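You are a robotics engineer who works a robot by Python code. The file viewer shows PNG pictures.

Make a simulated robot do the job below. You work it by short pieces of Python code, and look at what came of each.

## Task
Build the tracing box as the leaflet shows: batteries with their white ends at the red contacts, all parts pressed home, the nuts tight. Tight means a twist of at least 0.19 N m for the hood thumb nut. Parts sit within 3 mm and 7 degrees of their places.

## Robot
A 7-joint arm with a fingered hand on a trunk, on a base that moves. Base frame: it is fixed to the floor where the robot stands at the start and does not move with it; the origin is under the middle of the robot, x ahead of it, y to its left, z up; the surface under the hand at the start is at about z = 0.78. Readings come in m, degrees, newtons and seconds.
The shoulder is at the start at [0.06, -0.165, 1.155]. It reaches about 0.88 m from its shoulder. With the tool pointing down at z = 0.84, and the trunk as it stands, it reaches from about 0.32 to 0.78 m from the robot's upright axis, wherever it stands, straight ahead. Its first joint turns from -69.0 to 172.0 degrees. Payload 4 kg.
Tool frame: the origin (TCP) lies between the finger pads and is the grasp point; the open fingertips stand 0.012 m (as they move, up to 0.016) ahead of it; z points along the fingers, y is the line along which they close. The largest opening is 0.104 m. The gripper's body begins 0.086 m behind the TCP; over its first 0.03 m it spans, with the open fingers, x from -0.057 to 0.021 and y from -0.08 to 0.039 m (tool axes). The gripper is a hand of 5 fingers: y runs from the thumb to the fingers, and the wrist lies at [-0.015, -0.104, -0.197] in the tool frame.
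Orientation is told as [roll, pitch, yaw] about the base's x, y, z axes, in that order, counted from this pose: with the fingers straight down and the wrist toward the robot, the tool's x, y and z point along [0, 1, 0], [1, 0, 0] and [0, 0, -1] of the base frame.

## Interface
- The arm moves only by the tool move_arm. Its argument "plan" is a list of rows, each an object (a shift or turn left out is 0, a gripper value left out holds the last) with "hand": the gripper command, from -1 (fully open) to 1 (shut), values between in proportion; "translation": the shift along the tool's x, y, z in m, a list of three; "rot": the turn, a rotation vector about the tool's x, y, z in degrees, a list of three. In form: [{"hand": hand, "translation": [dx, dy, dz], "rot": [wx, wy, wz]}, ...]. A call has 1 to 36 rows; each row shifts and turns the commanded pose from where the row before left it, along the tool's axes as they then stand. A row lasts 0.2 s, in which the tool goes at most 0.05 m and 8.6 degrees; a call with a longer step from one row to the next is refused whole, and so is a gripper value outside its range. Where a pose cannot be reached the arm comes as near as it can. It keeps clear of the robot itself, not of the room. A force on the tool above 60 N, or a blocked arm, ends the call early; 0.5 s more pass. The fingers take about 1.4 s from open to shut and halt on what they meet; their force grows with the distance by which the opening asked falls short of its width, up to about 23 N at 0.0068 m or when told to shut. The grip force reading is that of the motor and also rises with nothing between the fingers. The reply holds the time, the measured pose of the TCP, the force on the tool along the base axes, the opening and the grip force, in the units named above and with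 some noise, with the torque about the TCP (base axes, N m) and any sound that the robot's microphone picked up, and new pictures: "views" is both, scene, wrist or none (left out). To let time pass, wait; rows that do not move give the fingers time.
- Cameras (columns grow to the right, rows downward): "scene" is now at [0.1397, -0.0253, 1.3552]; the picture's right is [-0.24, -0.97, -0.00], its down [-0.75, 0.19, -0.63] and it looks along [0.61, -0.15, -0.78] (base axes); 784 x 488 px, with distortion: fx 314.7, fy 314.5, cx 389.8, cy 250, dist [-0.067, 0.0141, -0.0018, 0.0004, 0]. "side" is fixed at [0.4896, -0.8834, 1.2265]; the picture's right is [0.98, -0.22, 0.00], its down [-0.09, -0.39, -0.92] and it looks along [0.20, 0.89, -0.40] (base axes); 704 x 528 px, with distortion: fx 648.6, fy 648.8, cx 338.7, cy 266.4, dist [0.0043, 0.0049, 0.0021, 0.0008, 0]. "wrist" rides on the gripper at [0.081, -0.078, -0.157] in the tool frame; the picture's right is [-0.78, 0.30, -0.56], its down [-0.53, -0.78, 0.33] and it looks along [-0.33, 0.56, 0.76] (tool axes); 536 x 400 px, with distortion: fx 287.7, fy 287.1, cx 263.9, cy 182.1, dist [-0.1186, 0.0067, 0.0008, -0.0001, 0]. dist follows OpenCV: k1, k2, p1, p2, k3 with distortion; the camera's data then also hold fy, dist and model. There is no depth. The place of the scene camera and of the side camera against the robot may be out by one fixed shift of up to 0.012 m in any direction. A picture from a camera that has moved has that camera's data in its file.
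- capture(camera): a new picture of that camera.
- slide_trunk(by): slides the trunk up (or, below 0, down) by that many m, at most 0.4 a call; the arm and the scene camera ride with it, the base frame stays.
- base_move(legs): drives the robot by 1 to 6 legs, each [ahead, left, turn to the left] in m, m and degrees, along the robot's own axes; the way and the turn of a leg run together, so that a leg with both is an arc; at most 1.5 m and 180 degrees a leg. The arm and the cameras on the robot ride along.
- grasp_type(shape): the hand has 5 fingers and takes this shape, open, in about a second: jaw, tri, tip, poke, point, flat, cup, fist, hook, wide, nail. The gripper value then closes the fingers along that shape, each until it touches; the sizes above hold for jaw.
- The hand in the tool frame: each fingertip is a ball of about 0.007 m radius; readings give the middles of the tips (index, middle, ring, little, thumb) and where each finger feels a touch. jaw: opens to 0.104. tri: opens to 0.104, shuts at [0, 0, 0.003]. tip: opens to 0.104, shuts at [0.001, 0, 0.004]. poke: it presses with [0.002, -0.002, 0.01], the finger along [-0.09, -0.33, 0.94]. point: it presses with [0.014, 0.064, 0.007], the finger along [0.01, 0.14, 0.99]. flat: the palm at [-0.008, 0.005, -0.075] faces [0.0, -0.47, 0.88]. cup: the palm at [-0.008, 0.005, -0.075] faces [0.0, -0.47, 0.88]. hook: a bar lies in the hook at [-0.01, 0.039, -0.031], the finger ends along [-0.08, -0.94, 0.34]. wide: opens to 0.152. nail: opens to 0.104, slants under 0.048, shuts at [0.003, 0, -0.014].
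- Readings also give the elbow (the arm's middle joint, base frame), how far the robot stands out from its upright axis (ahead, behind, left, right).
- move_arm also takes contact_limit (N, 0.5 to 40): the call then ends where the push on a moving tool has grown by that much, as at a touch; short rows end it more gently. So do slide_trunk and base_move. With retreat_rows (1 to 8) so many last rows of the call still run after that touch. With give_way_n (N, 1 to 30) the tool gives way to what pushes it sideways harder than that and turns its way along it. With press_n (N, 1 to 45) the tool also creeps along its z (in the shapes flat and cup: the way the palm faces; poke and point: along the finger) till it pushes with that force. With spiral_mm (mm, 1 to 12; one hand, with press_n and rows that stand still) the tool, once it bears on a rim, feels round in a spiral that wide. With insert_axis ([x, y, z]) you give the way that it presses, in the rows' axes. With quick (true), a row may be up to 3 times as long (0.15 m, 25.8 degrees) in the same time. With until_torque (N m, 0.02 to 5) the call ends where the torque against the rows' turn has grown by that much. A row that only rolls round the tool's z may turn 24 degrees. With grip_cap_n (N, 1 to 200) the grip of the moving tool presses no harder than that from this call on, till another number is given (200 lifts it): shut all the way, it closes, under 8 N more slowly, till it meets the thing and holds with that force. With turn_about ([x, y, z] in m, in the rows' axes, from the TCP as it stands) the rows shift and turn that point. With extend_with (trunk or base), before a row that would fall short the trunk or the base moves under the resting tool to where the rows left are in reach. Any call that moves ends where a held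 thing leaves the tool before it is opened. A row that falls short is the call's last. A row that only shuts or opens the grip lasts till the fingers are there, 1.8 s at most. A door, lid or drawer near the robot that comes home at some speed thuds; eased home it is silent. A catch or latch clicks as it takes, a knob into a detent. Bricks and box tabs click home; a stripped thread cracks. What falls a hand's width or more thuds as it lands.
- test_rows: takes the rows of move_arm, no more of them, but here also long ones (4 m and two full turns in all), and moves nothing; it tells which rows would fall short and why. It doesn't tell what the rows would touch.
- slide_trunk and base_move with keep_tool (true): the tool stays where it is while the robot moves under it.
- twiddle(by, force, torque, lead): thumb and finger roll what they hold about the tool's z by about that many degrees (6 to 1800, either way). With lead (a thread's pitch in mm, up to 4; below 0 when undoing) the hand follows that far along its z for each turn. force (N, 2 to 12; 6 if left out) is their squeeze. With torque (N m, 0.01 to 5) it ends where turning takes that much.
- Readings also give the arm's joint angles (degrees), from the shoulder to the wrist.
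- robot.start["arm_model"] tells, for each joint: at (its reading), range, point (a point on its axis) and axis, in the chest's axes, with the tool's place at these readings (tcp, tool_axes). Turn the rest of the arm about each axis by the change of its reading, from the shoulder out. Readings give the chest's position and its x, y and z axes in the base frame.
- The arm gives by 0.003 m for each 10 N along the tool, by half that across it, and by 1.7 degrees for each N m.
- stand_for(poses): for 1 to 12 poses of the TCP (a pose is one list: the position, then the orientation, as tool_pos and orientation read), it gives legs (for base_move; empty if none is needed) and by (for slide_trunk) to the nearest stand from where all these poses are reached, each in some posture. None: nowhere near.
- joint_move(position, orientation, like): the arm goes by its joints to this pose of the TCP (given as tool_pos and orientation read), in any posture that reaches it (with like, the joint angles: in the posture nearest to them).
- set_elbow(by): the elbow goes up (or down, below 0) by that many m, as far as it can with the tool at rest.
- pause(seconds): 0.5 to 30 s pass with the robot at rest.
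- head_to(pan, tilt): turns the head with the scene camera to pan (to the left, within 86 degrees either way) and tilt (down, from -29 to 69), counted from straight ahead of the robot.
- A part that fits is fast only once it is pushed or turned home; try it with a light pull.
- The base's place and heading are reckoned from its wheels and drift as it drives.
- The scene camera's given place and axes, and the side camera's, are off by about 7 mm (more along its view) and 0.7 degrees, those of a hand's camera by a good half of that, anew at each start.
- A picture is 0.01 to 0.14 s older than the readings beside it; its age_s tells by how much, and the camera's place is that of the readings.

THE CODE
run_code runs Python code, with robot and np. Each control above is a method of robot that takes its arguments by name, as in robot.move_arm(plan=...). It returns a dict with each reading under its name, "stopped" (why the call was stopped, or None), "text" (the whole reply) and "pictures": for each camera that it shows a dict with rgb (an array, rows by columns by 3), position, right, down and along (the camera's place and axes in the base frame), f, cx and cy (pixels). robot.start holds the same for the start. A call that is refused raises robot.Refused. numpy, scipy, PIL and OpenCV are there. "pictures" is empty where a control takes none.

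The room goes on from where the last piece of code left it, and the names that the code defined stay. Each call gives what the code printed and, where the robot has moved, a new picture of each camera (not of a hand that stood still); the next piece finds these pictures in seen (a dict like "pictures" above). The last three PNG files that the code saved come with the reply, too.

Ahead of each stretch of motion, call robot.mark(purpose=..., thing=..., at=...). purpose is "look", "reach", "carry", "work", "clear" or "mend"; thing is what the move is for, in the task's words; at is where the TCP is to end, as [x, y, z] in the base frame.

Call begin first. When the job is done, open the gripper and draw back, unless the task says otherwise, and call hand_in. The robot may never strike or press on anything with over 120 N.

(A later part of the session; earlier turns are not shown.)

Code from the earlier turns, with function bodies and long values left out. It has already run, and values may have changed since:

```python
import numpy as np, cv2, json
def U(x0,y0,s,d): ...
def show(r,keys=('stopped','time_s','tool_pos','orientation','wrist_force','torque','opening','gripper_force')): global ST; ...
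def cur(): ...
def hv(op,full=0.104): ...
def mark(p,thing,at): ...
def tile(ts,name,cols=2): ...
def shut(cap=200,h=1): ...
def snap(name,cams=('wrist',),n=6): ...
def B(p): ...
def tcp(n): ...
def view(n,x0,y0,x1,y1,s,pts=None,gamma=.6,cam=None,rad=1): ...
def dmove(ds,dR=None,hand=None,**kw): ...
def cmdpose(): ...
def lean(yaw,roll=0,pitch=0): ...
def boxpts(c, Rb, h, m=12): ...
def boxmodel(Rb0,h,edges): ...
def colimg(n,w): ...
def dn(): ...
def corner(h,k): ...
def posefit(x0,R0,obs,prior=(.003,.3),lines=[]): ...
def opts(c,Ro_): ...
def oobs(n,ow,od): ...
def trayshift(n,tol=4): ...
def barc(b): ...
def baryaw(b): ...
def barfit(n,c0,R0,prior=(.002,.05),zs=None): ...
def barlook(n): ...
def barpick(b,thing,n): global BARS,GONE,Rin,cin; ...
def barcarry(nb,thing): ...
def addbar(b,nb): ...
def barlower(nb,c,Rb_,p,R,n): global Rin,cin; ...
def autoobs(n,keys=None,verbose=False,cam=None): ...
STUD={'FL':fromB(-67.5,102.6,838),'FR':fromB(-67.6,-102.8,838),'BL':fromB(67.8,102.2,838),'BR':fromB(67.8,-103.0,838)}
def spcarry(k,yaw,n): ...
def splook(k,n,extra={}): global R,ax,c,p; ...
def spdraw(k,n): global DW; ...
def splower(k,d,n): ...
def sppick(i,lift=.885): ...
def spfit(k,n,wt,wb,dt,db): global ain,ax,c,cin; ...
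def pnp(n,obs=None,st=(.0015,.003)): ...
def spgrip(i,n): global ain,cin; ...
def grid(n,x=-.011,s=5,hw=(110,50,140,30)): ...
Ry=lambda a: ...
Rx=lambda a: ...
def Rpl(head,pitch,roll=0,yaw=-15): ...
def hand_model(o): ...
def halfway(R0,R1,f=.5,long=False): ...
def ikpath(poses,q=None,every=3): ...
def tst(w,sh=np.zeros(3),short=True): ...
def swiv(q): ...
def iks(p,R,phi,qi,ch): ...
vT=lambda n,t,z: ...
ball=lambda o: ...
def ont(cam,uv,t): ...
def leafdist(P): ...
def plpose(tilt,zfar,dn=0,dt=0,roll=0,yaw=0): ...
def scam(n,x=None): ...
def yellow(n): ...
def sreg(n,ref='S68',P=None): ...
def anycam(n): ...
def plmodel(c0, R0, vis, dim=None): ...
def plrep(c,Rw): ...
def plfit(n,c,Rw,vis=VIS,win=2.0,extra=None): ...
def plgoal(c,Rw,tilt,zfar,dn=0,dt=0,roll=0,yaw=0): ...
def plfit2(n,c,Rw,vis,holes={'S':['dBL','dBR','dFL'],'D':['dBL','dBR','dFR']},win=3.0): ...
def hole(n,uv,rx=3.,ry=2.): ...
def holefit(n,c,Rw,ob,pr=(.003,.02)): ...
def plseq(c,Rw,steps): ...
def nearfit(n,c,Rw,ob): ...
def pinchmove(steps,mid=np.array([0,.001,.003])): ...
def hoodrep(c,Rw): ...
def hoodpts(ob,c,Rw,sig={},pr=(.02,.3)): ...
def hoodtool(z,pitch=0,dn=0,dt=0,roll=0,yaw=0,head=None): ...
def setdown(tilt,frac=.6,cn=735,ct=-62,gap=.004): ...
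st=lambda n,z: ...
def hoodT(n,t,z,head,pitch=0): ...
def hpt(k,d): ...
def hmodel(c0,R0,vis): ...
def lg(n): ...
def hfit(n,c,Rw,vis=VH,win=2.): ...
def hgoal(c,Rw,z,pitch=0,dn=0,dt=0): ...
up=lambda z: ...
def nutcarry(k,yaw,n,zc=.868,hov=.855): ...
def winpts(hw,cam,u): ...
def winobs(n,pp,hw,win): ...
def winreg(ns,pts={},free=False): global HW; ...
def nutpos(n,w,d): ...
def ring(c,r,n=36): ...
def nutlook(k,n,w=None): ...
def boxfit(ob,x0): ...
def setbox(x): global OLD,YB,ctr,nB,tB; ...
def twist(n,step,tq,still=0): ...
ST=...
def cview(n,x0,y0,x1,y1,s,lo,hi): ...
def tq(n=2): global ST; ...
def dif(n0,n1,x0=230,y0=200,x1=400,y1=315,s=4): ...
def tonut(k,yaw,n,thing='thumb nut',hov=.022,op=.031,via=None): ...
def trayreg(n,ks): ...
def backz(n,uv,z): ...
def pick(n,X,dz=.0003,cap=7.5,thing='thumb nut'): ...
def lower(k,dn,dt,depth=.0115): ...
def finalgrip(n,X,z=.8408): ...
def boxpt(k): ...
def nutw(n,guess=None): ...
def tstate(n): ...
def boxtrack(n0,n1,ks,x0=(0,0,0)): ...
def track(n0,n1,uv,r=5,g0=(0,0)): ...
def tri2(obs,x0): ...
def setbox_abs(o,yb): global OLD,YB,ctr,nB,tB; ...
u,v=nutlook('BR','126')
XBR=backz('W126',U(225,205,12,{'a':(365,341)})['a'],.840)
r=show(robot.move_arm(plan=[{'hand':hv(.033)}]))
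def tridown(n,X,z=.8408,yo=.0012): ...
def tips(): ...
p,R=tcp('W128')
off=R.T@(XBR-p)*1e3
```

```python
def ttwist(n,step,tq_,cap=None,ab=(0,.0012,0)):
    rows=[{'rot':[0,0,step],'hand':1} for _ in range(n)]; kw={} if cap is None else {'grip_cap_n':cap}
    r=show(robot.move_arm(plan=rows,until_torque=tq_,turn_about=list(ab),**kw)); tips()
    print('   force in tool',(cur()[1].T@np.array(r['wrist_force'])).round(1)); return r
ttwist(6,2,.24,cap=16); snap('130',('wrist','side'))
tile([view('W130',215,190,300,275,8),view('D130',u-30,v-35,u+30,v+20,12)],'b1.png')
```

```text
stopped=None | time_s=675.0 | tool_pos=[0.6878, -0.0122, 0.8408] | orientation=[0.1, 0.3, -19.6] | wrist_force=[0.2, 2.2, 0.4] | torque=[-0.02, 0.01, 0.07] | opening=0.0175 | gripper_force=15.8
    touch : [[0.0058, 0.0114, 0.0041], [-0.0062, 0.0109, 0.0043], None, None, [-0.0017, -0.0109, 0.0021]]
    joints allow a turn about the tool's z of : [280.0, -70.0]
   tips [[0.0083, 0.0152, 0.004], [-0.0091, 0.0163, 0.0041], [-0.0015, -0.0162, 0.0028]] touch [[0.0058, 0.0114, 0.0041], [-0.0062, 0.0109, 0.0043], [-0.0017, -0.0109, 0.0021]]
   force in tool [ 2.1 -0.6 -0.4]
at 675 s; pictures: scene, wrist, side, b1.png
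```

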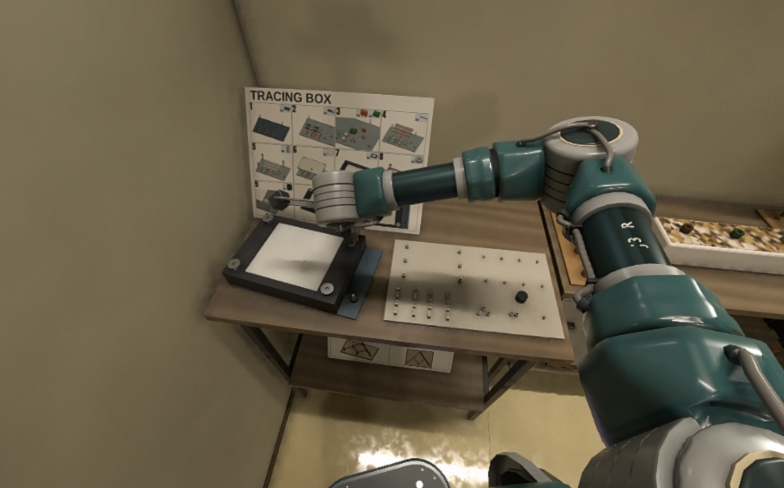

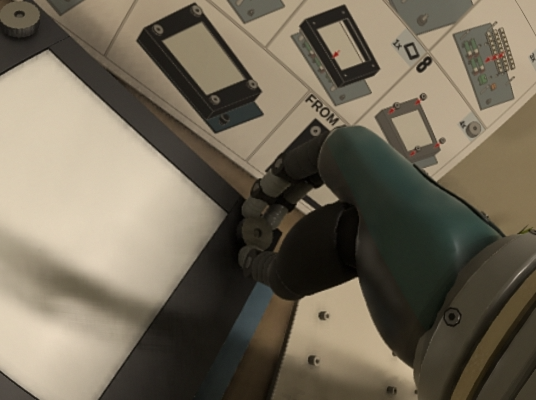

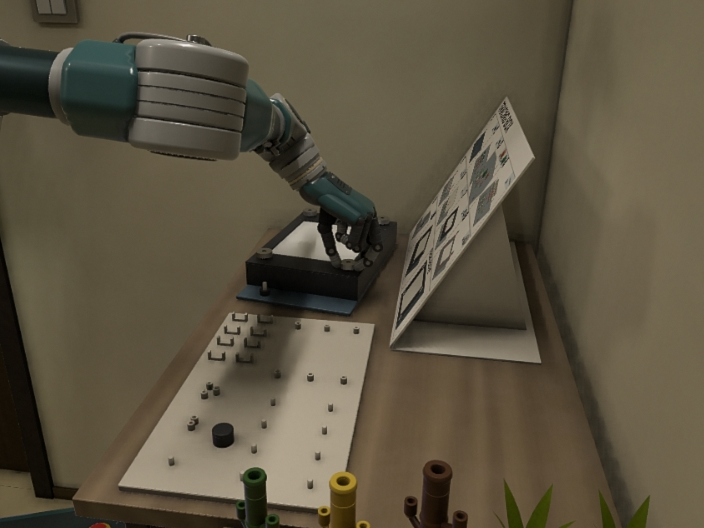

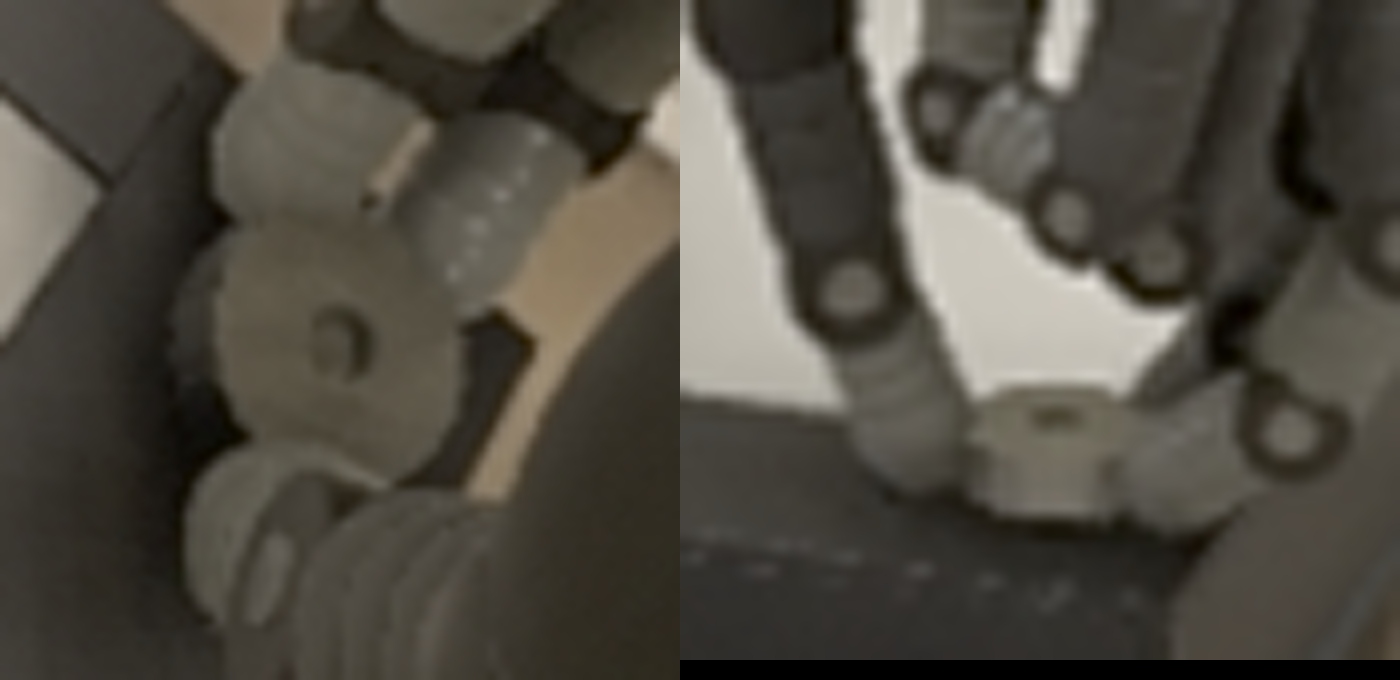

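```python
ttwist(10,2,.18); snap('131',('wrist','side'))
tile([view('W131',215,190,300,275,8),view('D131',u-30,v-35,u+30,v+20,12)],'b1.png')
```

```text
stopped=None | time_s=677.5 | tool_pos=[0.6873, -0.0127, 0.8406] | orientation=[0.0, -0.1, -39.5] | wrist_force=[-0.1, 0.3, 0.2] | torque=[-0.01, 0.02, 0.2] | opening=0.0175 | gripper_force=16.3
    touch : [[0.0068, 0.0122, 0.0045], [-0.006, 0.0116, 0.0026], None, None, [0.0007, -0.011, 0.002]]
    joints allow a turn about the tool's z of : [260.0, -90.0]
   tips [[0.0083, 0.0152, 0.004], [-0.0094, 0.0161, 0.0027], [-0.0005, -0.0162, 0.0027]] touch [[0.0068, 0.0122, 0.0045], [-0.006, 0.0116, 0.0026], [0.0007, -0.011, 0.002]]
   force in tool [ 0.2 -0.3 -0.2]
at 677 s; pictures: scene, wrist, side, b1.png
```

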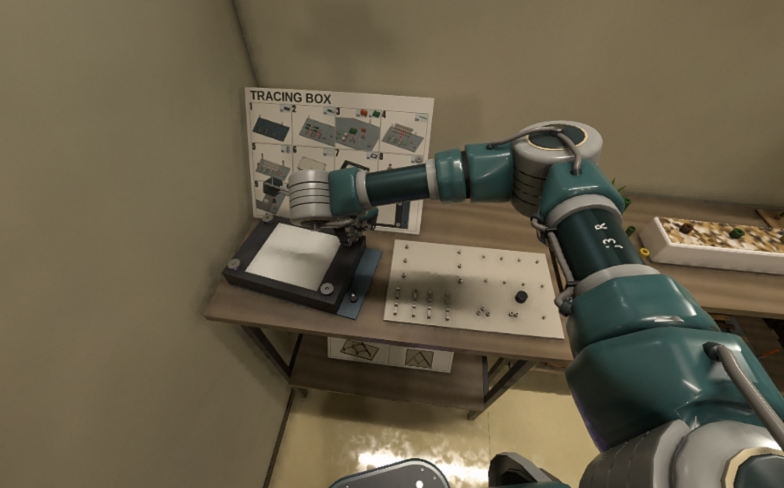

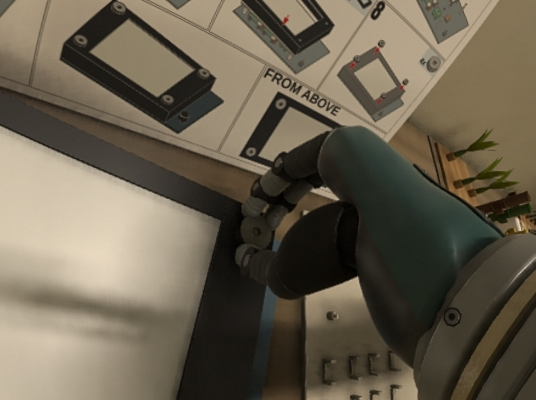

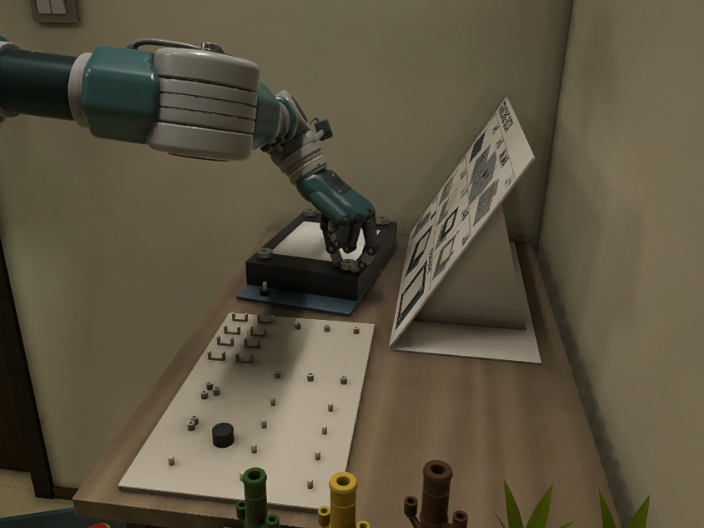

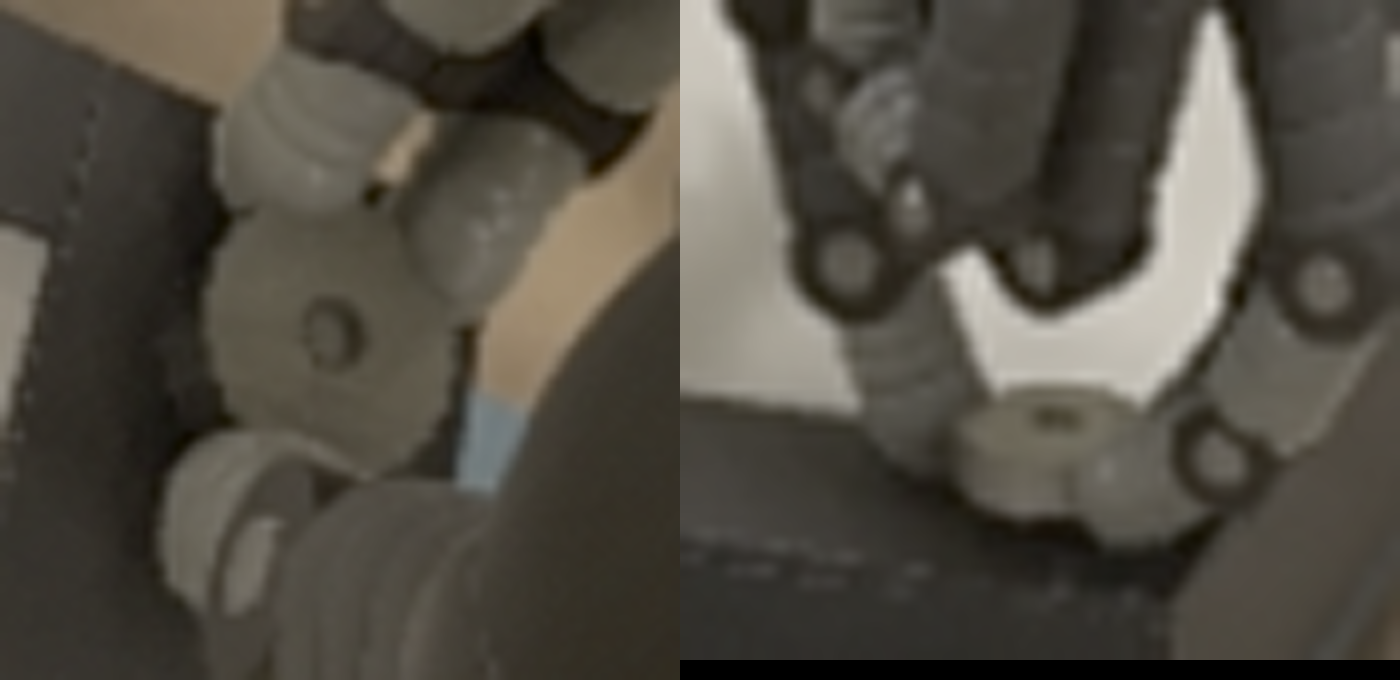

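```python
ttwist(5,2,.09); tq(2); snap('132',('wrist','side'))
tile([view('W132',215,190,300,275,6),dif('D129','D132',230,200,410,320,5)],'b1.png')
```

```text
stopped=None | time_s=678.9 | tool_pos=[0.6893, -0.0108, 0.8409] | orientation=[0.3, 0.2, -49.8] | wrist_force=[4.2, 1.8, -0.3] | torque=[0.01, -0.05, 0.1] | opening=0.0176 | gripper_force=16.2
    touch : [[0.0048, 0.0099, 0.0028], [-0.0069, 0.0131, 0.0038], None, None, [0.0035, -0.0104, 0.0021]]
    joints allow a turn about the tool's z of : [250.0, -100.0]
   tips [[0.008, 0.0141, 0.0033], [-0.0086, 0.0161, 0.0034], [0.0069, -0.0138, 0.0021]] touch [[0.0048, 0.0099, 0.0028], [-0.0069, 0.0131, 0.0038], [0.0035, -0.0104, 0.0021]]
   force in tool [4.4 1.3 0.3]
    [-0.04, 0.01, 0.06] [4.73, 2.84, 0.0] 16.0
    [-0.03, 0.0, 0.06] [5.6, 3.77, 0.17] 16.7
at 680 s; pictures: scene, wrist, side, b1.png
```

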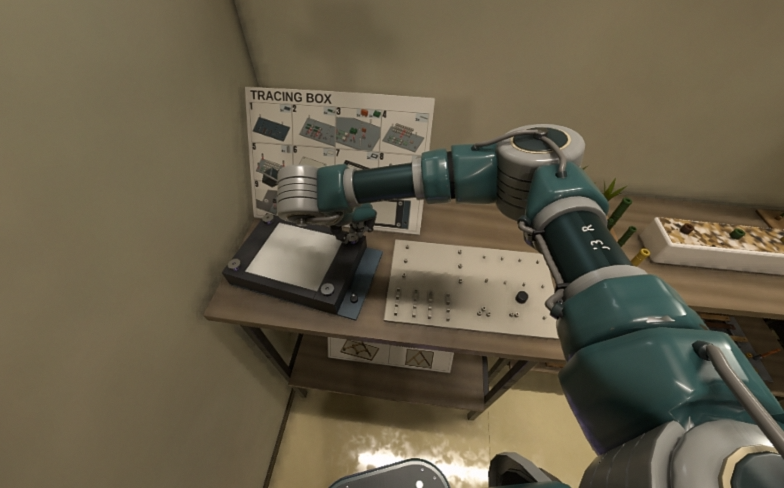

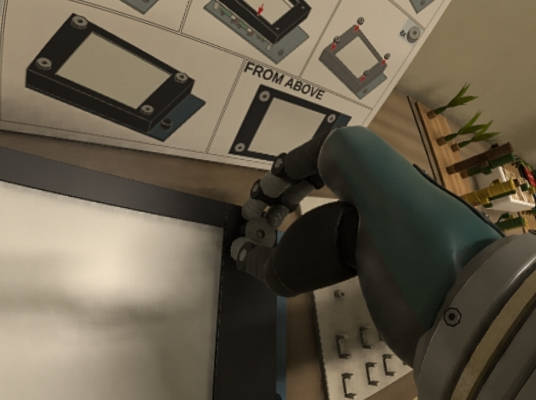

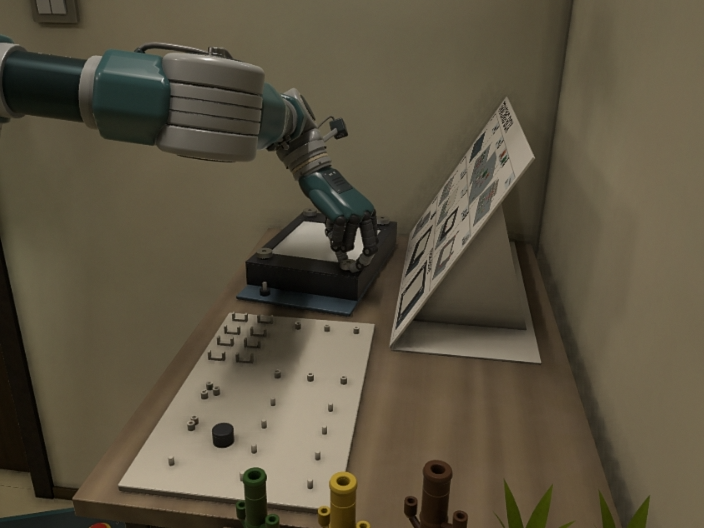

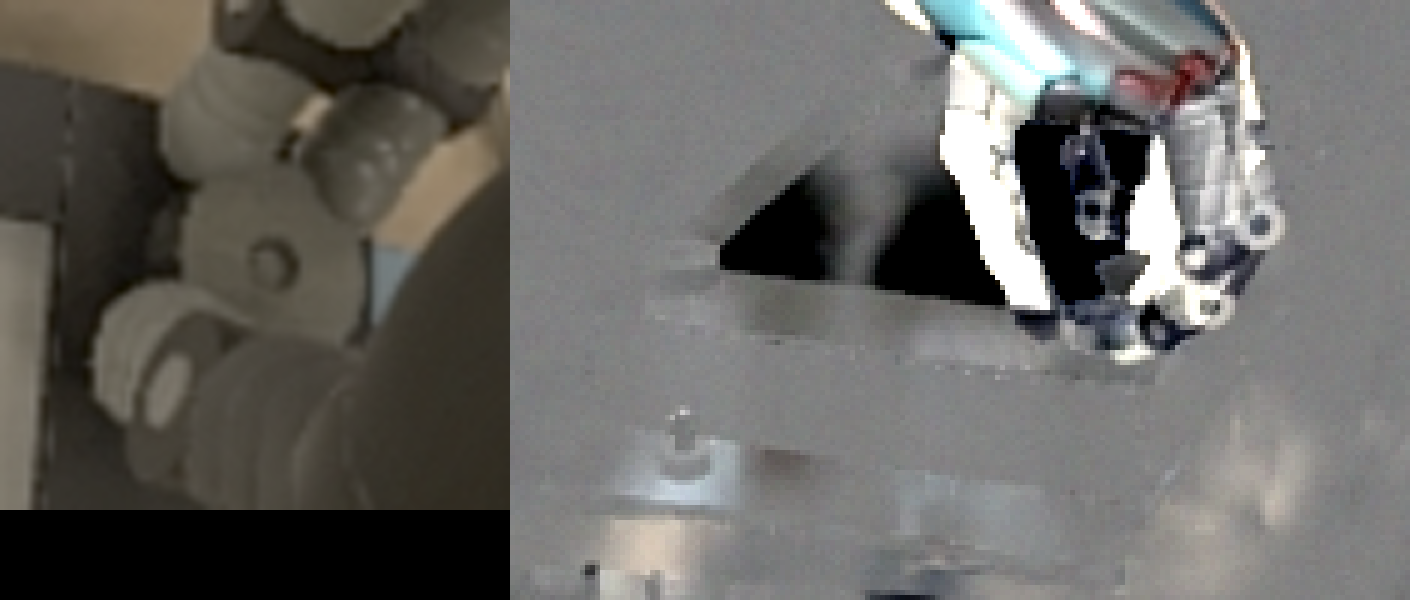

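```python
mark('work','thumb nut',cur()[0])
r=show(robot.move_arm(plan=[{'hand':hv(.034)}])); tips()
nutw('133'); p,R=tcp('W133')
tile([view('W133',215,190,300,275,8,pts=ring(XBR,.0123,24)),dif('D129','D133',230,200,410,320,4)],'b1.png')
print('nut in tool',(R.T@(XBR-p)*1e3).round(2))
```

```text
stopped=None | time_s=681.9 | tool_pos=[0.6892, -0.0108, 0.8404] | orientation=[0.1, 0.2, -49.9] | wrist_force=[-0.7, 0.6, -0.4] | torque=[0.02, 0.0, 0.02] | opening=0.0335 | gripper_force=0.0
    mean force : [1.26, 0.8, -0.3]
    joints allow a turn about the tool's z of : [250.0, -100.0]
   tips [[0.0091, 0.0251, 0.0046], [-0.0088, 0.024, 0.0029], [0.0003, -0.0252, 0.0032]] touch None
W133 n [19  0  0 17] res [-0.0, None, None, 0.0] pp [ 0.8  0.2 -0.1  0.   0.1  0.7] []
tcp [  68.18 -100.16  840.33]
nut in tool [-2.71  0.48  0.32]
at 682 s; pictures: scene, wrist, side, b1.png
```

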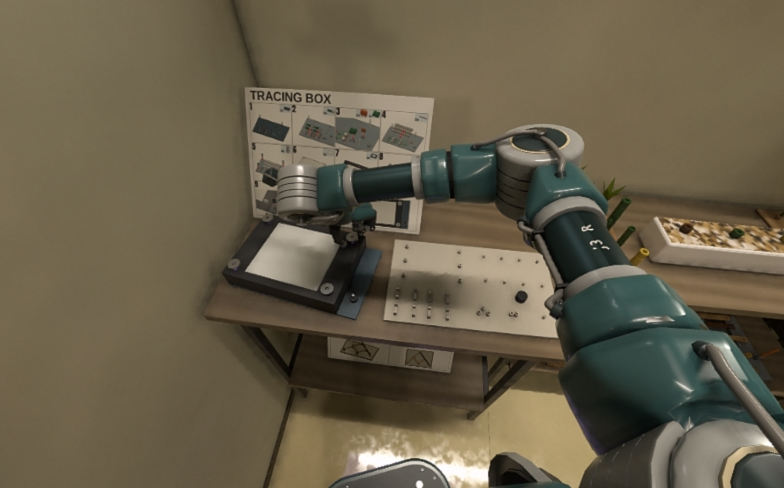

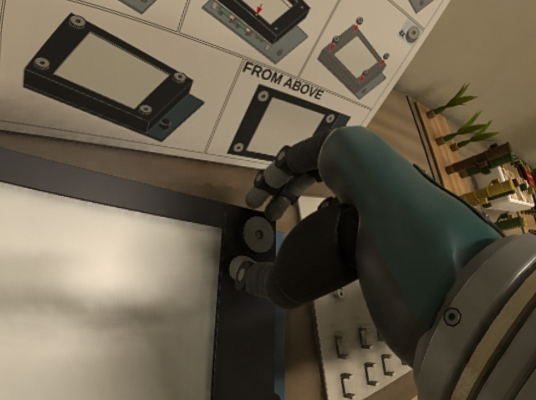

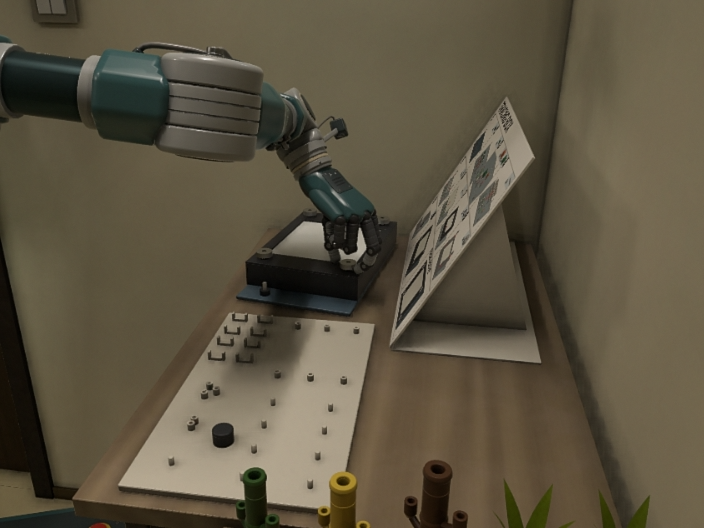

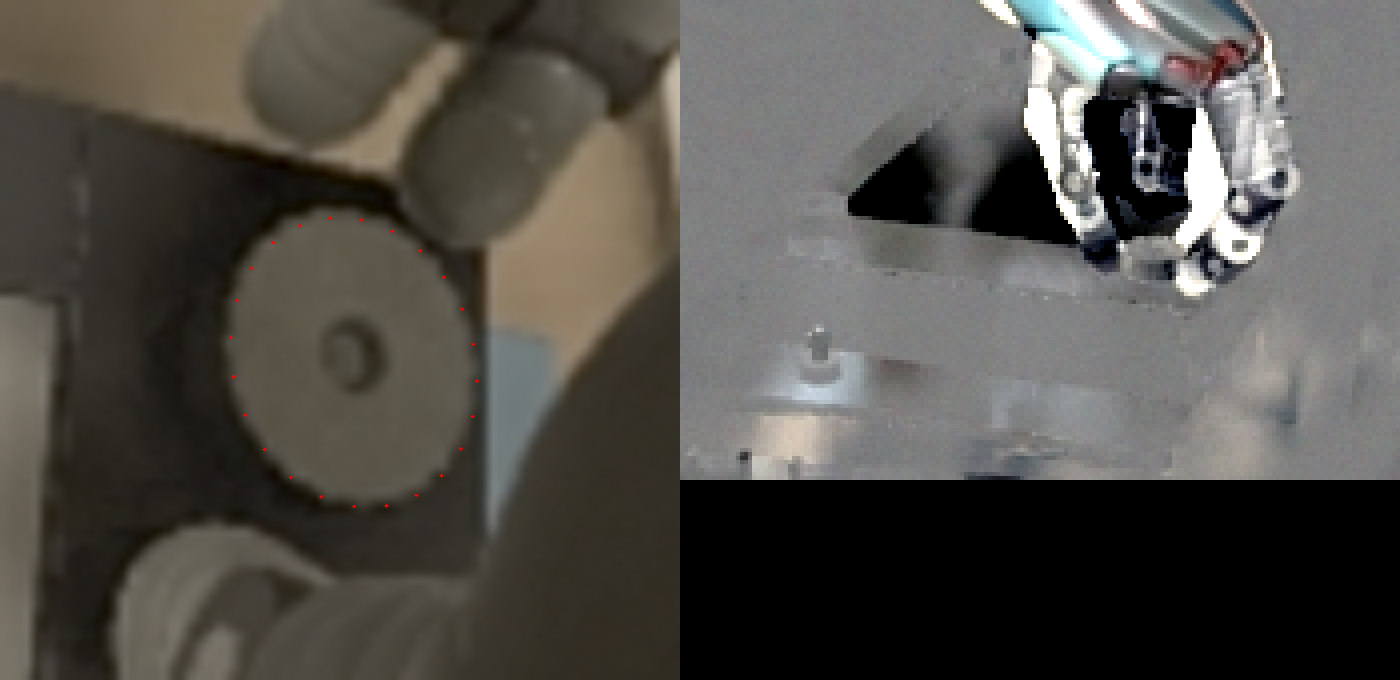

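```python
def recentre(n,X,xo=.0006,yo=.0012,z=.8407):
    p,R=tcp(n); d=np.r_[(X-R[:,1]*yo-R[:,0]*xo-p)[:2],z-p[2]]; return dmove([d])
recentre('W133',XBR)
nutw('134'); p,R=tcp('W134'); off=R.T@(XBR-p)*1e3; print('nut in tool',off.round(2))
if abs(off[0]-.6)<1.2 and abs(off[1]-1.2)<1.5:
    shut(20); tips(); print(ST['gripper_force'])
    if ST['fingertips'][4][1]<-.0135:
        ttwist(6,2,.24)
snap('135',('wrist','side'))
tile([view('W135',215,190,300,275,8),view('D135',u-30,v-35,u+30,v+20,12)],'b1.png')
```

```text
stopped=None | time_s=682.5 | tool_pos=[0.6855, -0.0141, 0.8413] | orientation=[0.1, 0.2, -49.9] | wrist_force=[0.5, 0.3, 0.6] | torque=[0.0, 0.03, 0.03] | opening=0.0335 | gripper_force=0.0
    joints allow a turn about the tool's z of : [250.0, -100.0]
    B [  65.97 -105.41  841.3 ] tips [0.0091, 0.0251, 0.0046] [0.0003, -0.0252, 0.0032]
W134 n [18  0  0 17] res [0.0, None, None, 0.0] pp [ 0.1 -0.2  0.1  0.5  0.5  1.2] []
tcp [  66.16 -105.49  841.39]
nut in tool [2.99 0.56 1.4 ]
at 683 s; pictures: scene, wrist, side, b1.png
```

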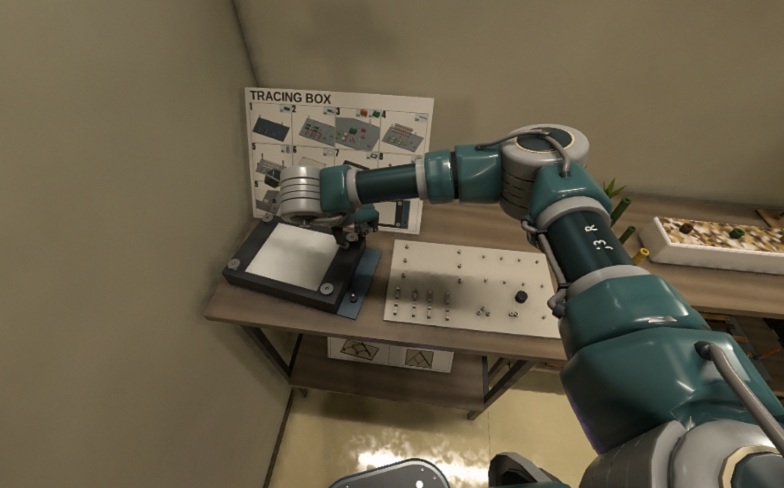

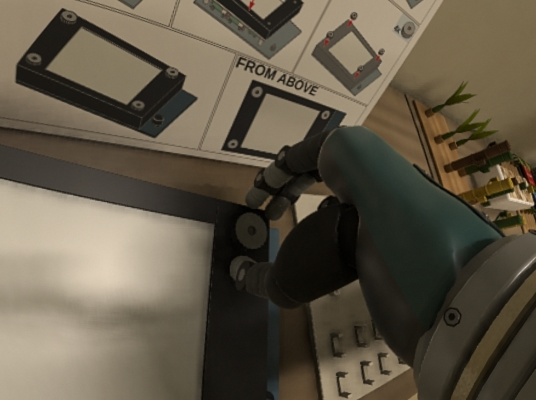

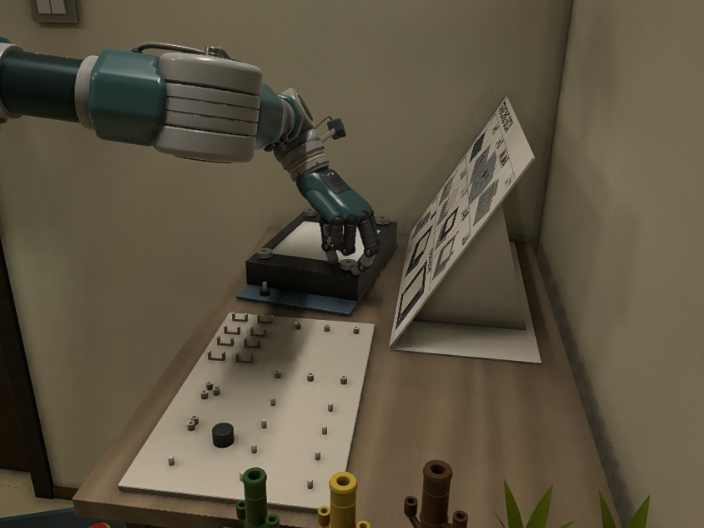

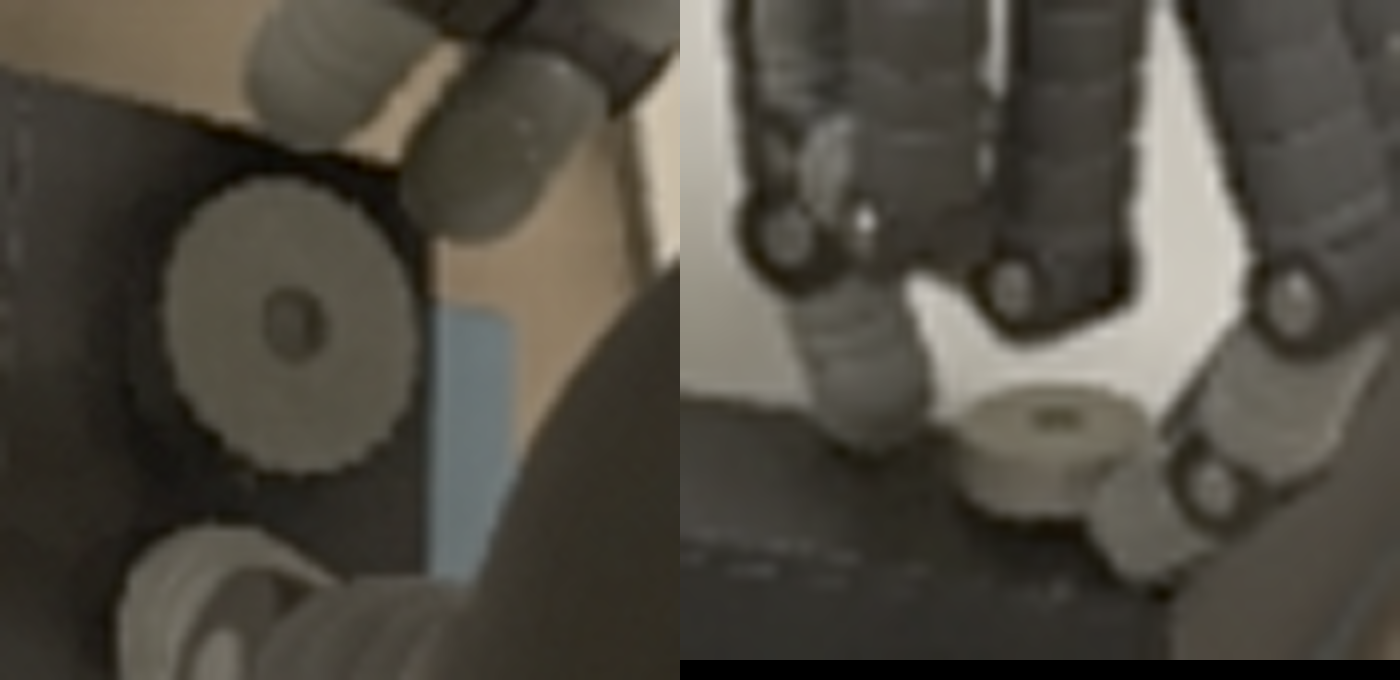

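```python
pc,Rc,_=cmdpose(); p0,R0=cur(); print('cmd - measured in tool',(R0.T@(pc-p0)*1e3).round(2))
dmove([R0@[.002,-.0004,.0006]])
nutw('136'); p,R=tcp('W136'); off=R.T@(XBR-p)*1e3; print('nut in tool',off.round(2))
if abs(off[0]-.7)<1.3 and abs(off[1]-1.2)<1.5:
    shut(20); tips(); print(ST['gripper_force'])
    if ST['fingertips'][4][1]<-.0135:
        ttwist(6,2,.24)
snap('137',('wrist','side'))
tile([view('W137',215,190,300,275,8),view('D137',u-30,v-35,u+30,v+20,12)],'b1.png')
```

```text
cmd - measured in tool [-0.54 -0.67  0.45]
stopped=None | time_s=683.1 | tool_pos=[0.6857, -0.0115, 0.8403] | orientation=[0.1, 0.2, -49.9] | wrist_force=[-0.2, 0.3, -0.1] | torque=[-0.01, 0.02, 0.0] | opening=0.0335 | gripper_force=0.1
    joints allow a turn about the tool's z of : [250.0, -100.0]
    B [  64.85 -103.05  840.3 ] tips [0.0091, 0.0251, 0.0046] [0.0003, -0.0252, 0.0032]
W136 n [19  0  0 17] res [0.05, None, None, 0.07] pp [ 0.5 -0.4  0.2 -0.8 -0.2  0.7] []
tcp [  65.5  -103.12  840.52]
nut in tool [0.99 1.99 0.52]
stopped=None | time_s=684.6 | tool_pos=[0.6866, -0.0133, 0.8406] | orientation=[0.2, 0.2, -49.9] | wrist_force=[-0.2, -2.0, -0.4] | torque=[-0.01, -0.01, -0.06] | opening=0.0174 | gripper_force=20.3
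    mean force : [0.8, -0.71, -0.15]
    touch : [[0.0081, 0.0125, 0.0039], [-0.0058, 0.011, 0.0031], None, None, [0.0, -0.0111, 0.0021]]
    joints allow a turn about the tool's z of : [250.0, -100.0]
   tips [0.0099, 0.0149, 0.0037] [-0.0005, -0.0157, 0.0018]
   tips [[0.0099, 0.0149, 0.0037], [-0.01, 0.0137, 0.0027], [-0.0005, -0.0157, 0.0018]] touch [[0.0081, 0.0125, 0.0039], [-0.0058, 0.011, 0.0031], [0.0, -0.0111, 0.0021]]
20.3
stopped=None | time_s=686.1 | tool_pos=[0.6878, -0.0124, 0.8395] | orientation=[0.0, 0.2, -61.4] | wrist_force=[2.0, -1.1, -0.4] | torque=[-0.02, -0.06, 0.07] | opening=0.0157 | gripper_force=20.2
    touch : [[0.0082, 0.0121, 0.0042], [-0.007, 0.011, 0.0044], None, None, [-0.0016, -0.011, 0.0011]]
    joints allow a turn about the tool's z of : [240.0, -110.0]
   tips [[0.0103, 0.0141, 0.0041], [-0.0093, 0.0144, 0.0039], [-0.0019, -0.0151, 0.0017]] touch [[0.0082, 0.0121, 0.0042], [-0.007, 0.011, 0.0044], [-0.0016, -0.011, 0.0011]]
   force in tool [1.2 1.9 0.4]
at 686 s; pictures: scene, wrist, side, b1.png
```

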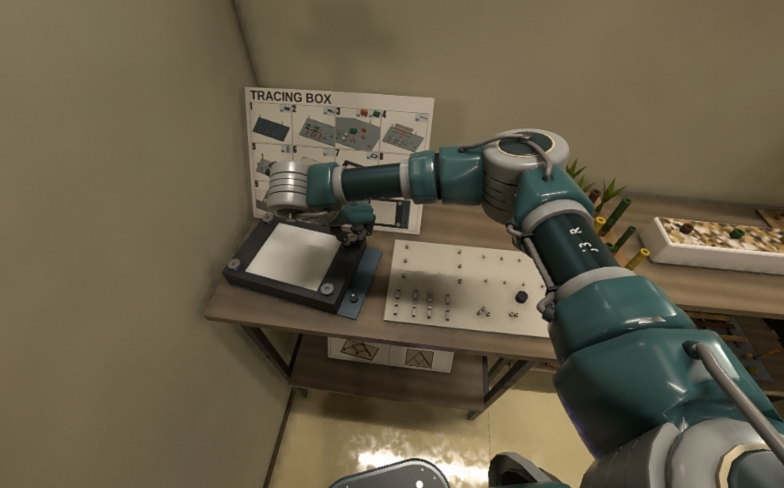

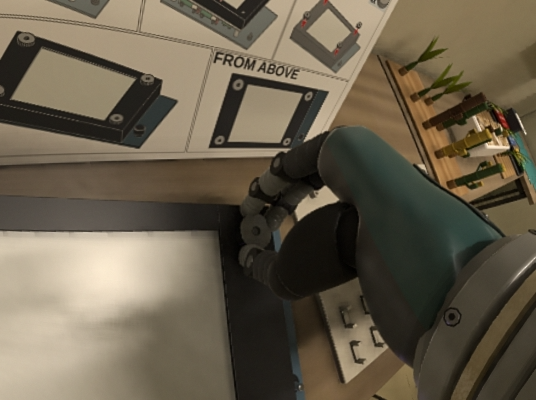

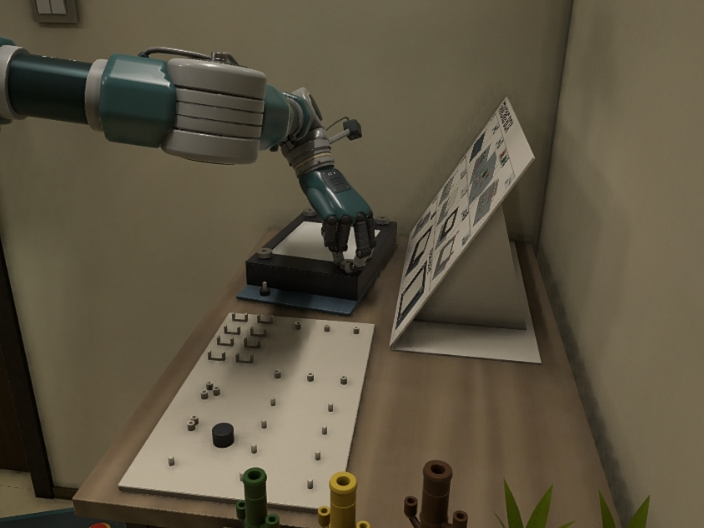

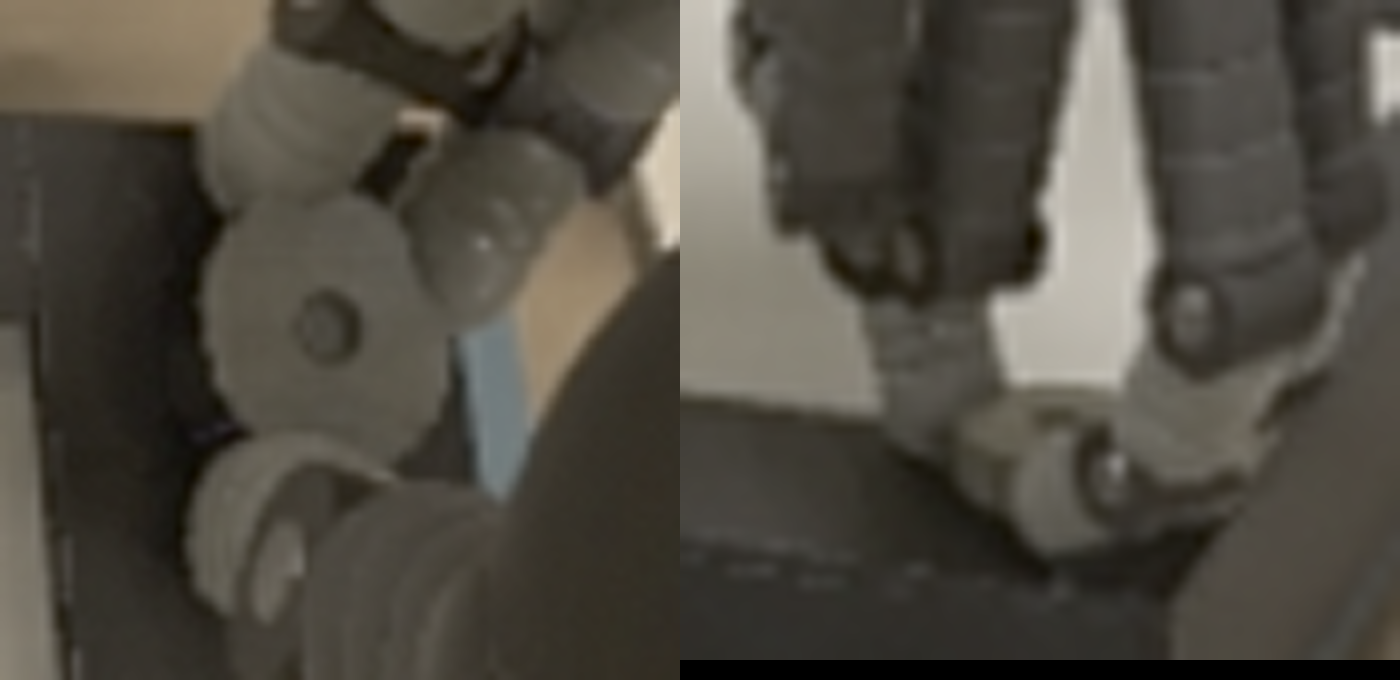

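```python
ttwist(6,2,.17); snap('138',('wrist','side'))
tile([view('W138',215,190,300,275,8),view('D138',u-30,v-35,u+30,v+20,12)],'b1.png')
```

```text
stopped=None | time_s=688.5 | tool_pos=[0.6877, -0.0125, 0.8395] | orientation=[0.1, 0.1, -73.6] | wrist_force=[0.9, -0.1, 0.2] | torque=[0.0, -0.05, 0.22] | opening=0.0157 | gripper_force=19.9
    touch : [[0.0062, 0.0129, 0.004], [-0.0068, 0.0112, 0.0037], None, None, [0.0002, -0.0105, 0.0026]]
    joints allow a turn about the tool's z of : [230.0, -110.0]
   tips [[0.0103, 0.0141, 0.0041], [-0.0093, 0.0148, 0.0034], [-0.0012, -0.0163, 0.0016]] touch [[0.0062, 0.0129, 0.004], [-0.0068, 0.0112, 0.0037], [0.0002, -0.0105, 0.0026]]
   force in tool [ 0.8  0.3 -0.2]
at 688 s; pictures: scene, wrist, side, b1.png
```

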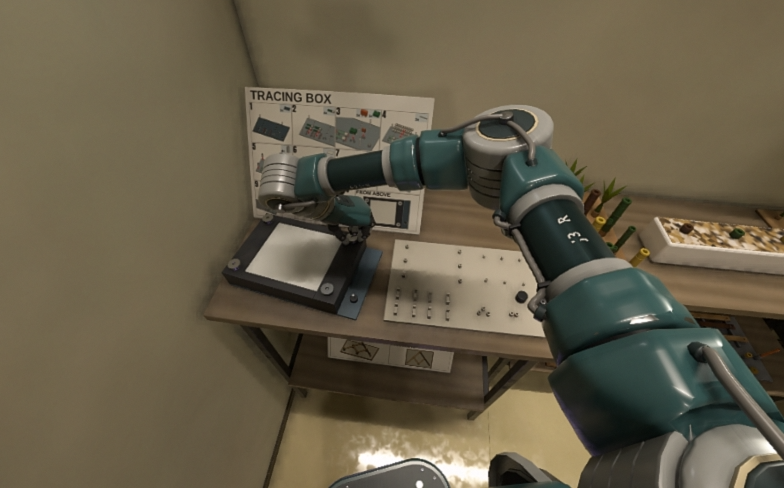

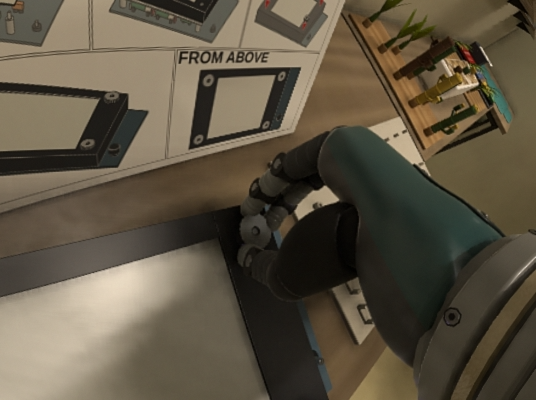

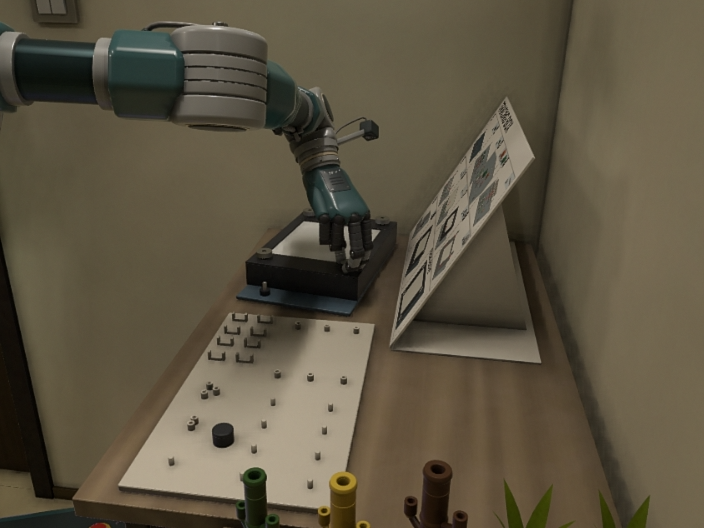

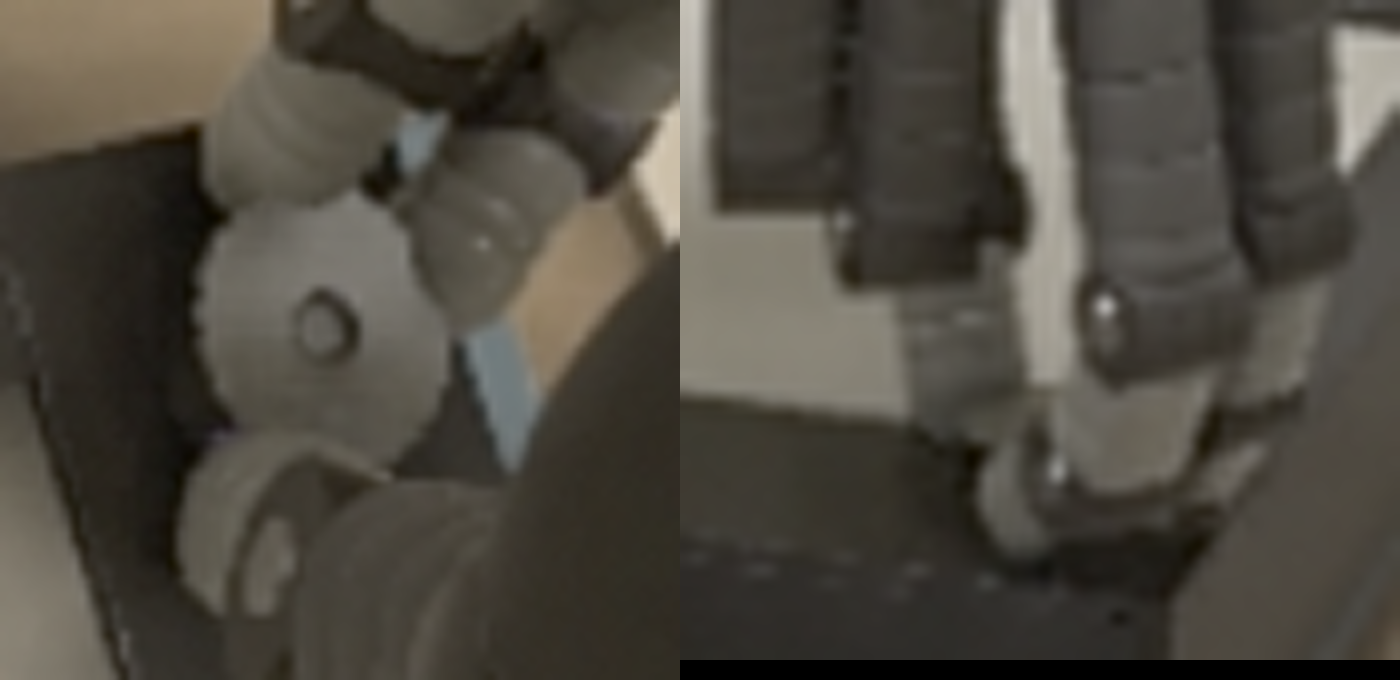

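```python
ttwist(2,2,.08); tq(2); tips(); snap('139',('wrist','side'))
tile([view('W139',215,190,300,275,6),dif('D133','D139',230,200,410,320,5)],'b1.png')
```

```text
stopped=None | time_s=689.2 | tool_pos=[0.6878, -0.0124, 0.8393] | orientation=[0.1, 0.1, -77.5] | wrist_force=[-0.9, -1.0, 0.5] | torque=[-0.04, -0.02, 0.2] | opening=0.0156 | gripper_force=20.0
    touch : [[0.0072, 0.0132, 0.0044], [-0.0066, 0.0106, 0.0032], None, None, [0.0009, -0.0106, 0.0018]]
    joints allow a turn about the tool's z of : [220.0, -120.0]
   tips [[0.0103, 0.0141, 0.0041], [-0.009, 0.0136, 0.0036], [-0.0008, -0.0152, 0.0023]] touch [[0.0072, 0.0132, 0.0044], [-0.0066, 0.0106, 0.0032], [0.0009, -0.0106, 0.0018]]
   force in tool [-1.1  0.8 -0.5]
    [-0.04, -0.04, 0.17] [-0.42, -1.04, 1.08] 20.6
    [-0.04, -0.02, 0.2] [-1.0, -1.31, 1.37] 20.1
   tips [[0.0103, 0.0141, 0.0041], [-0.009, 0.0136, 0.0036], [-0.0008, -0.0152, 0.0023]] touch [[0.0069, 0.0117, 0.0043], [-0.0063, 0.0116, 0.0033], [0.0003, -0.0115, 0.0009]]
at 690 s; pictures: scene, wrist, side, b1.png
```

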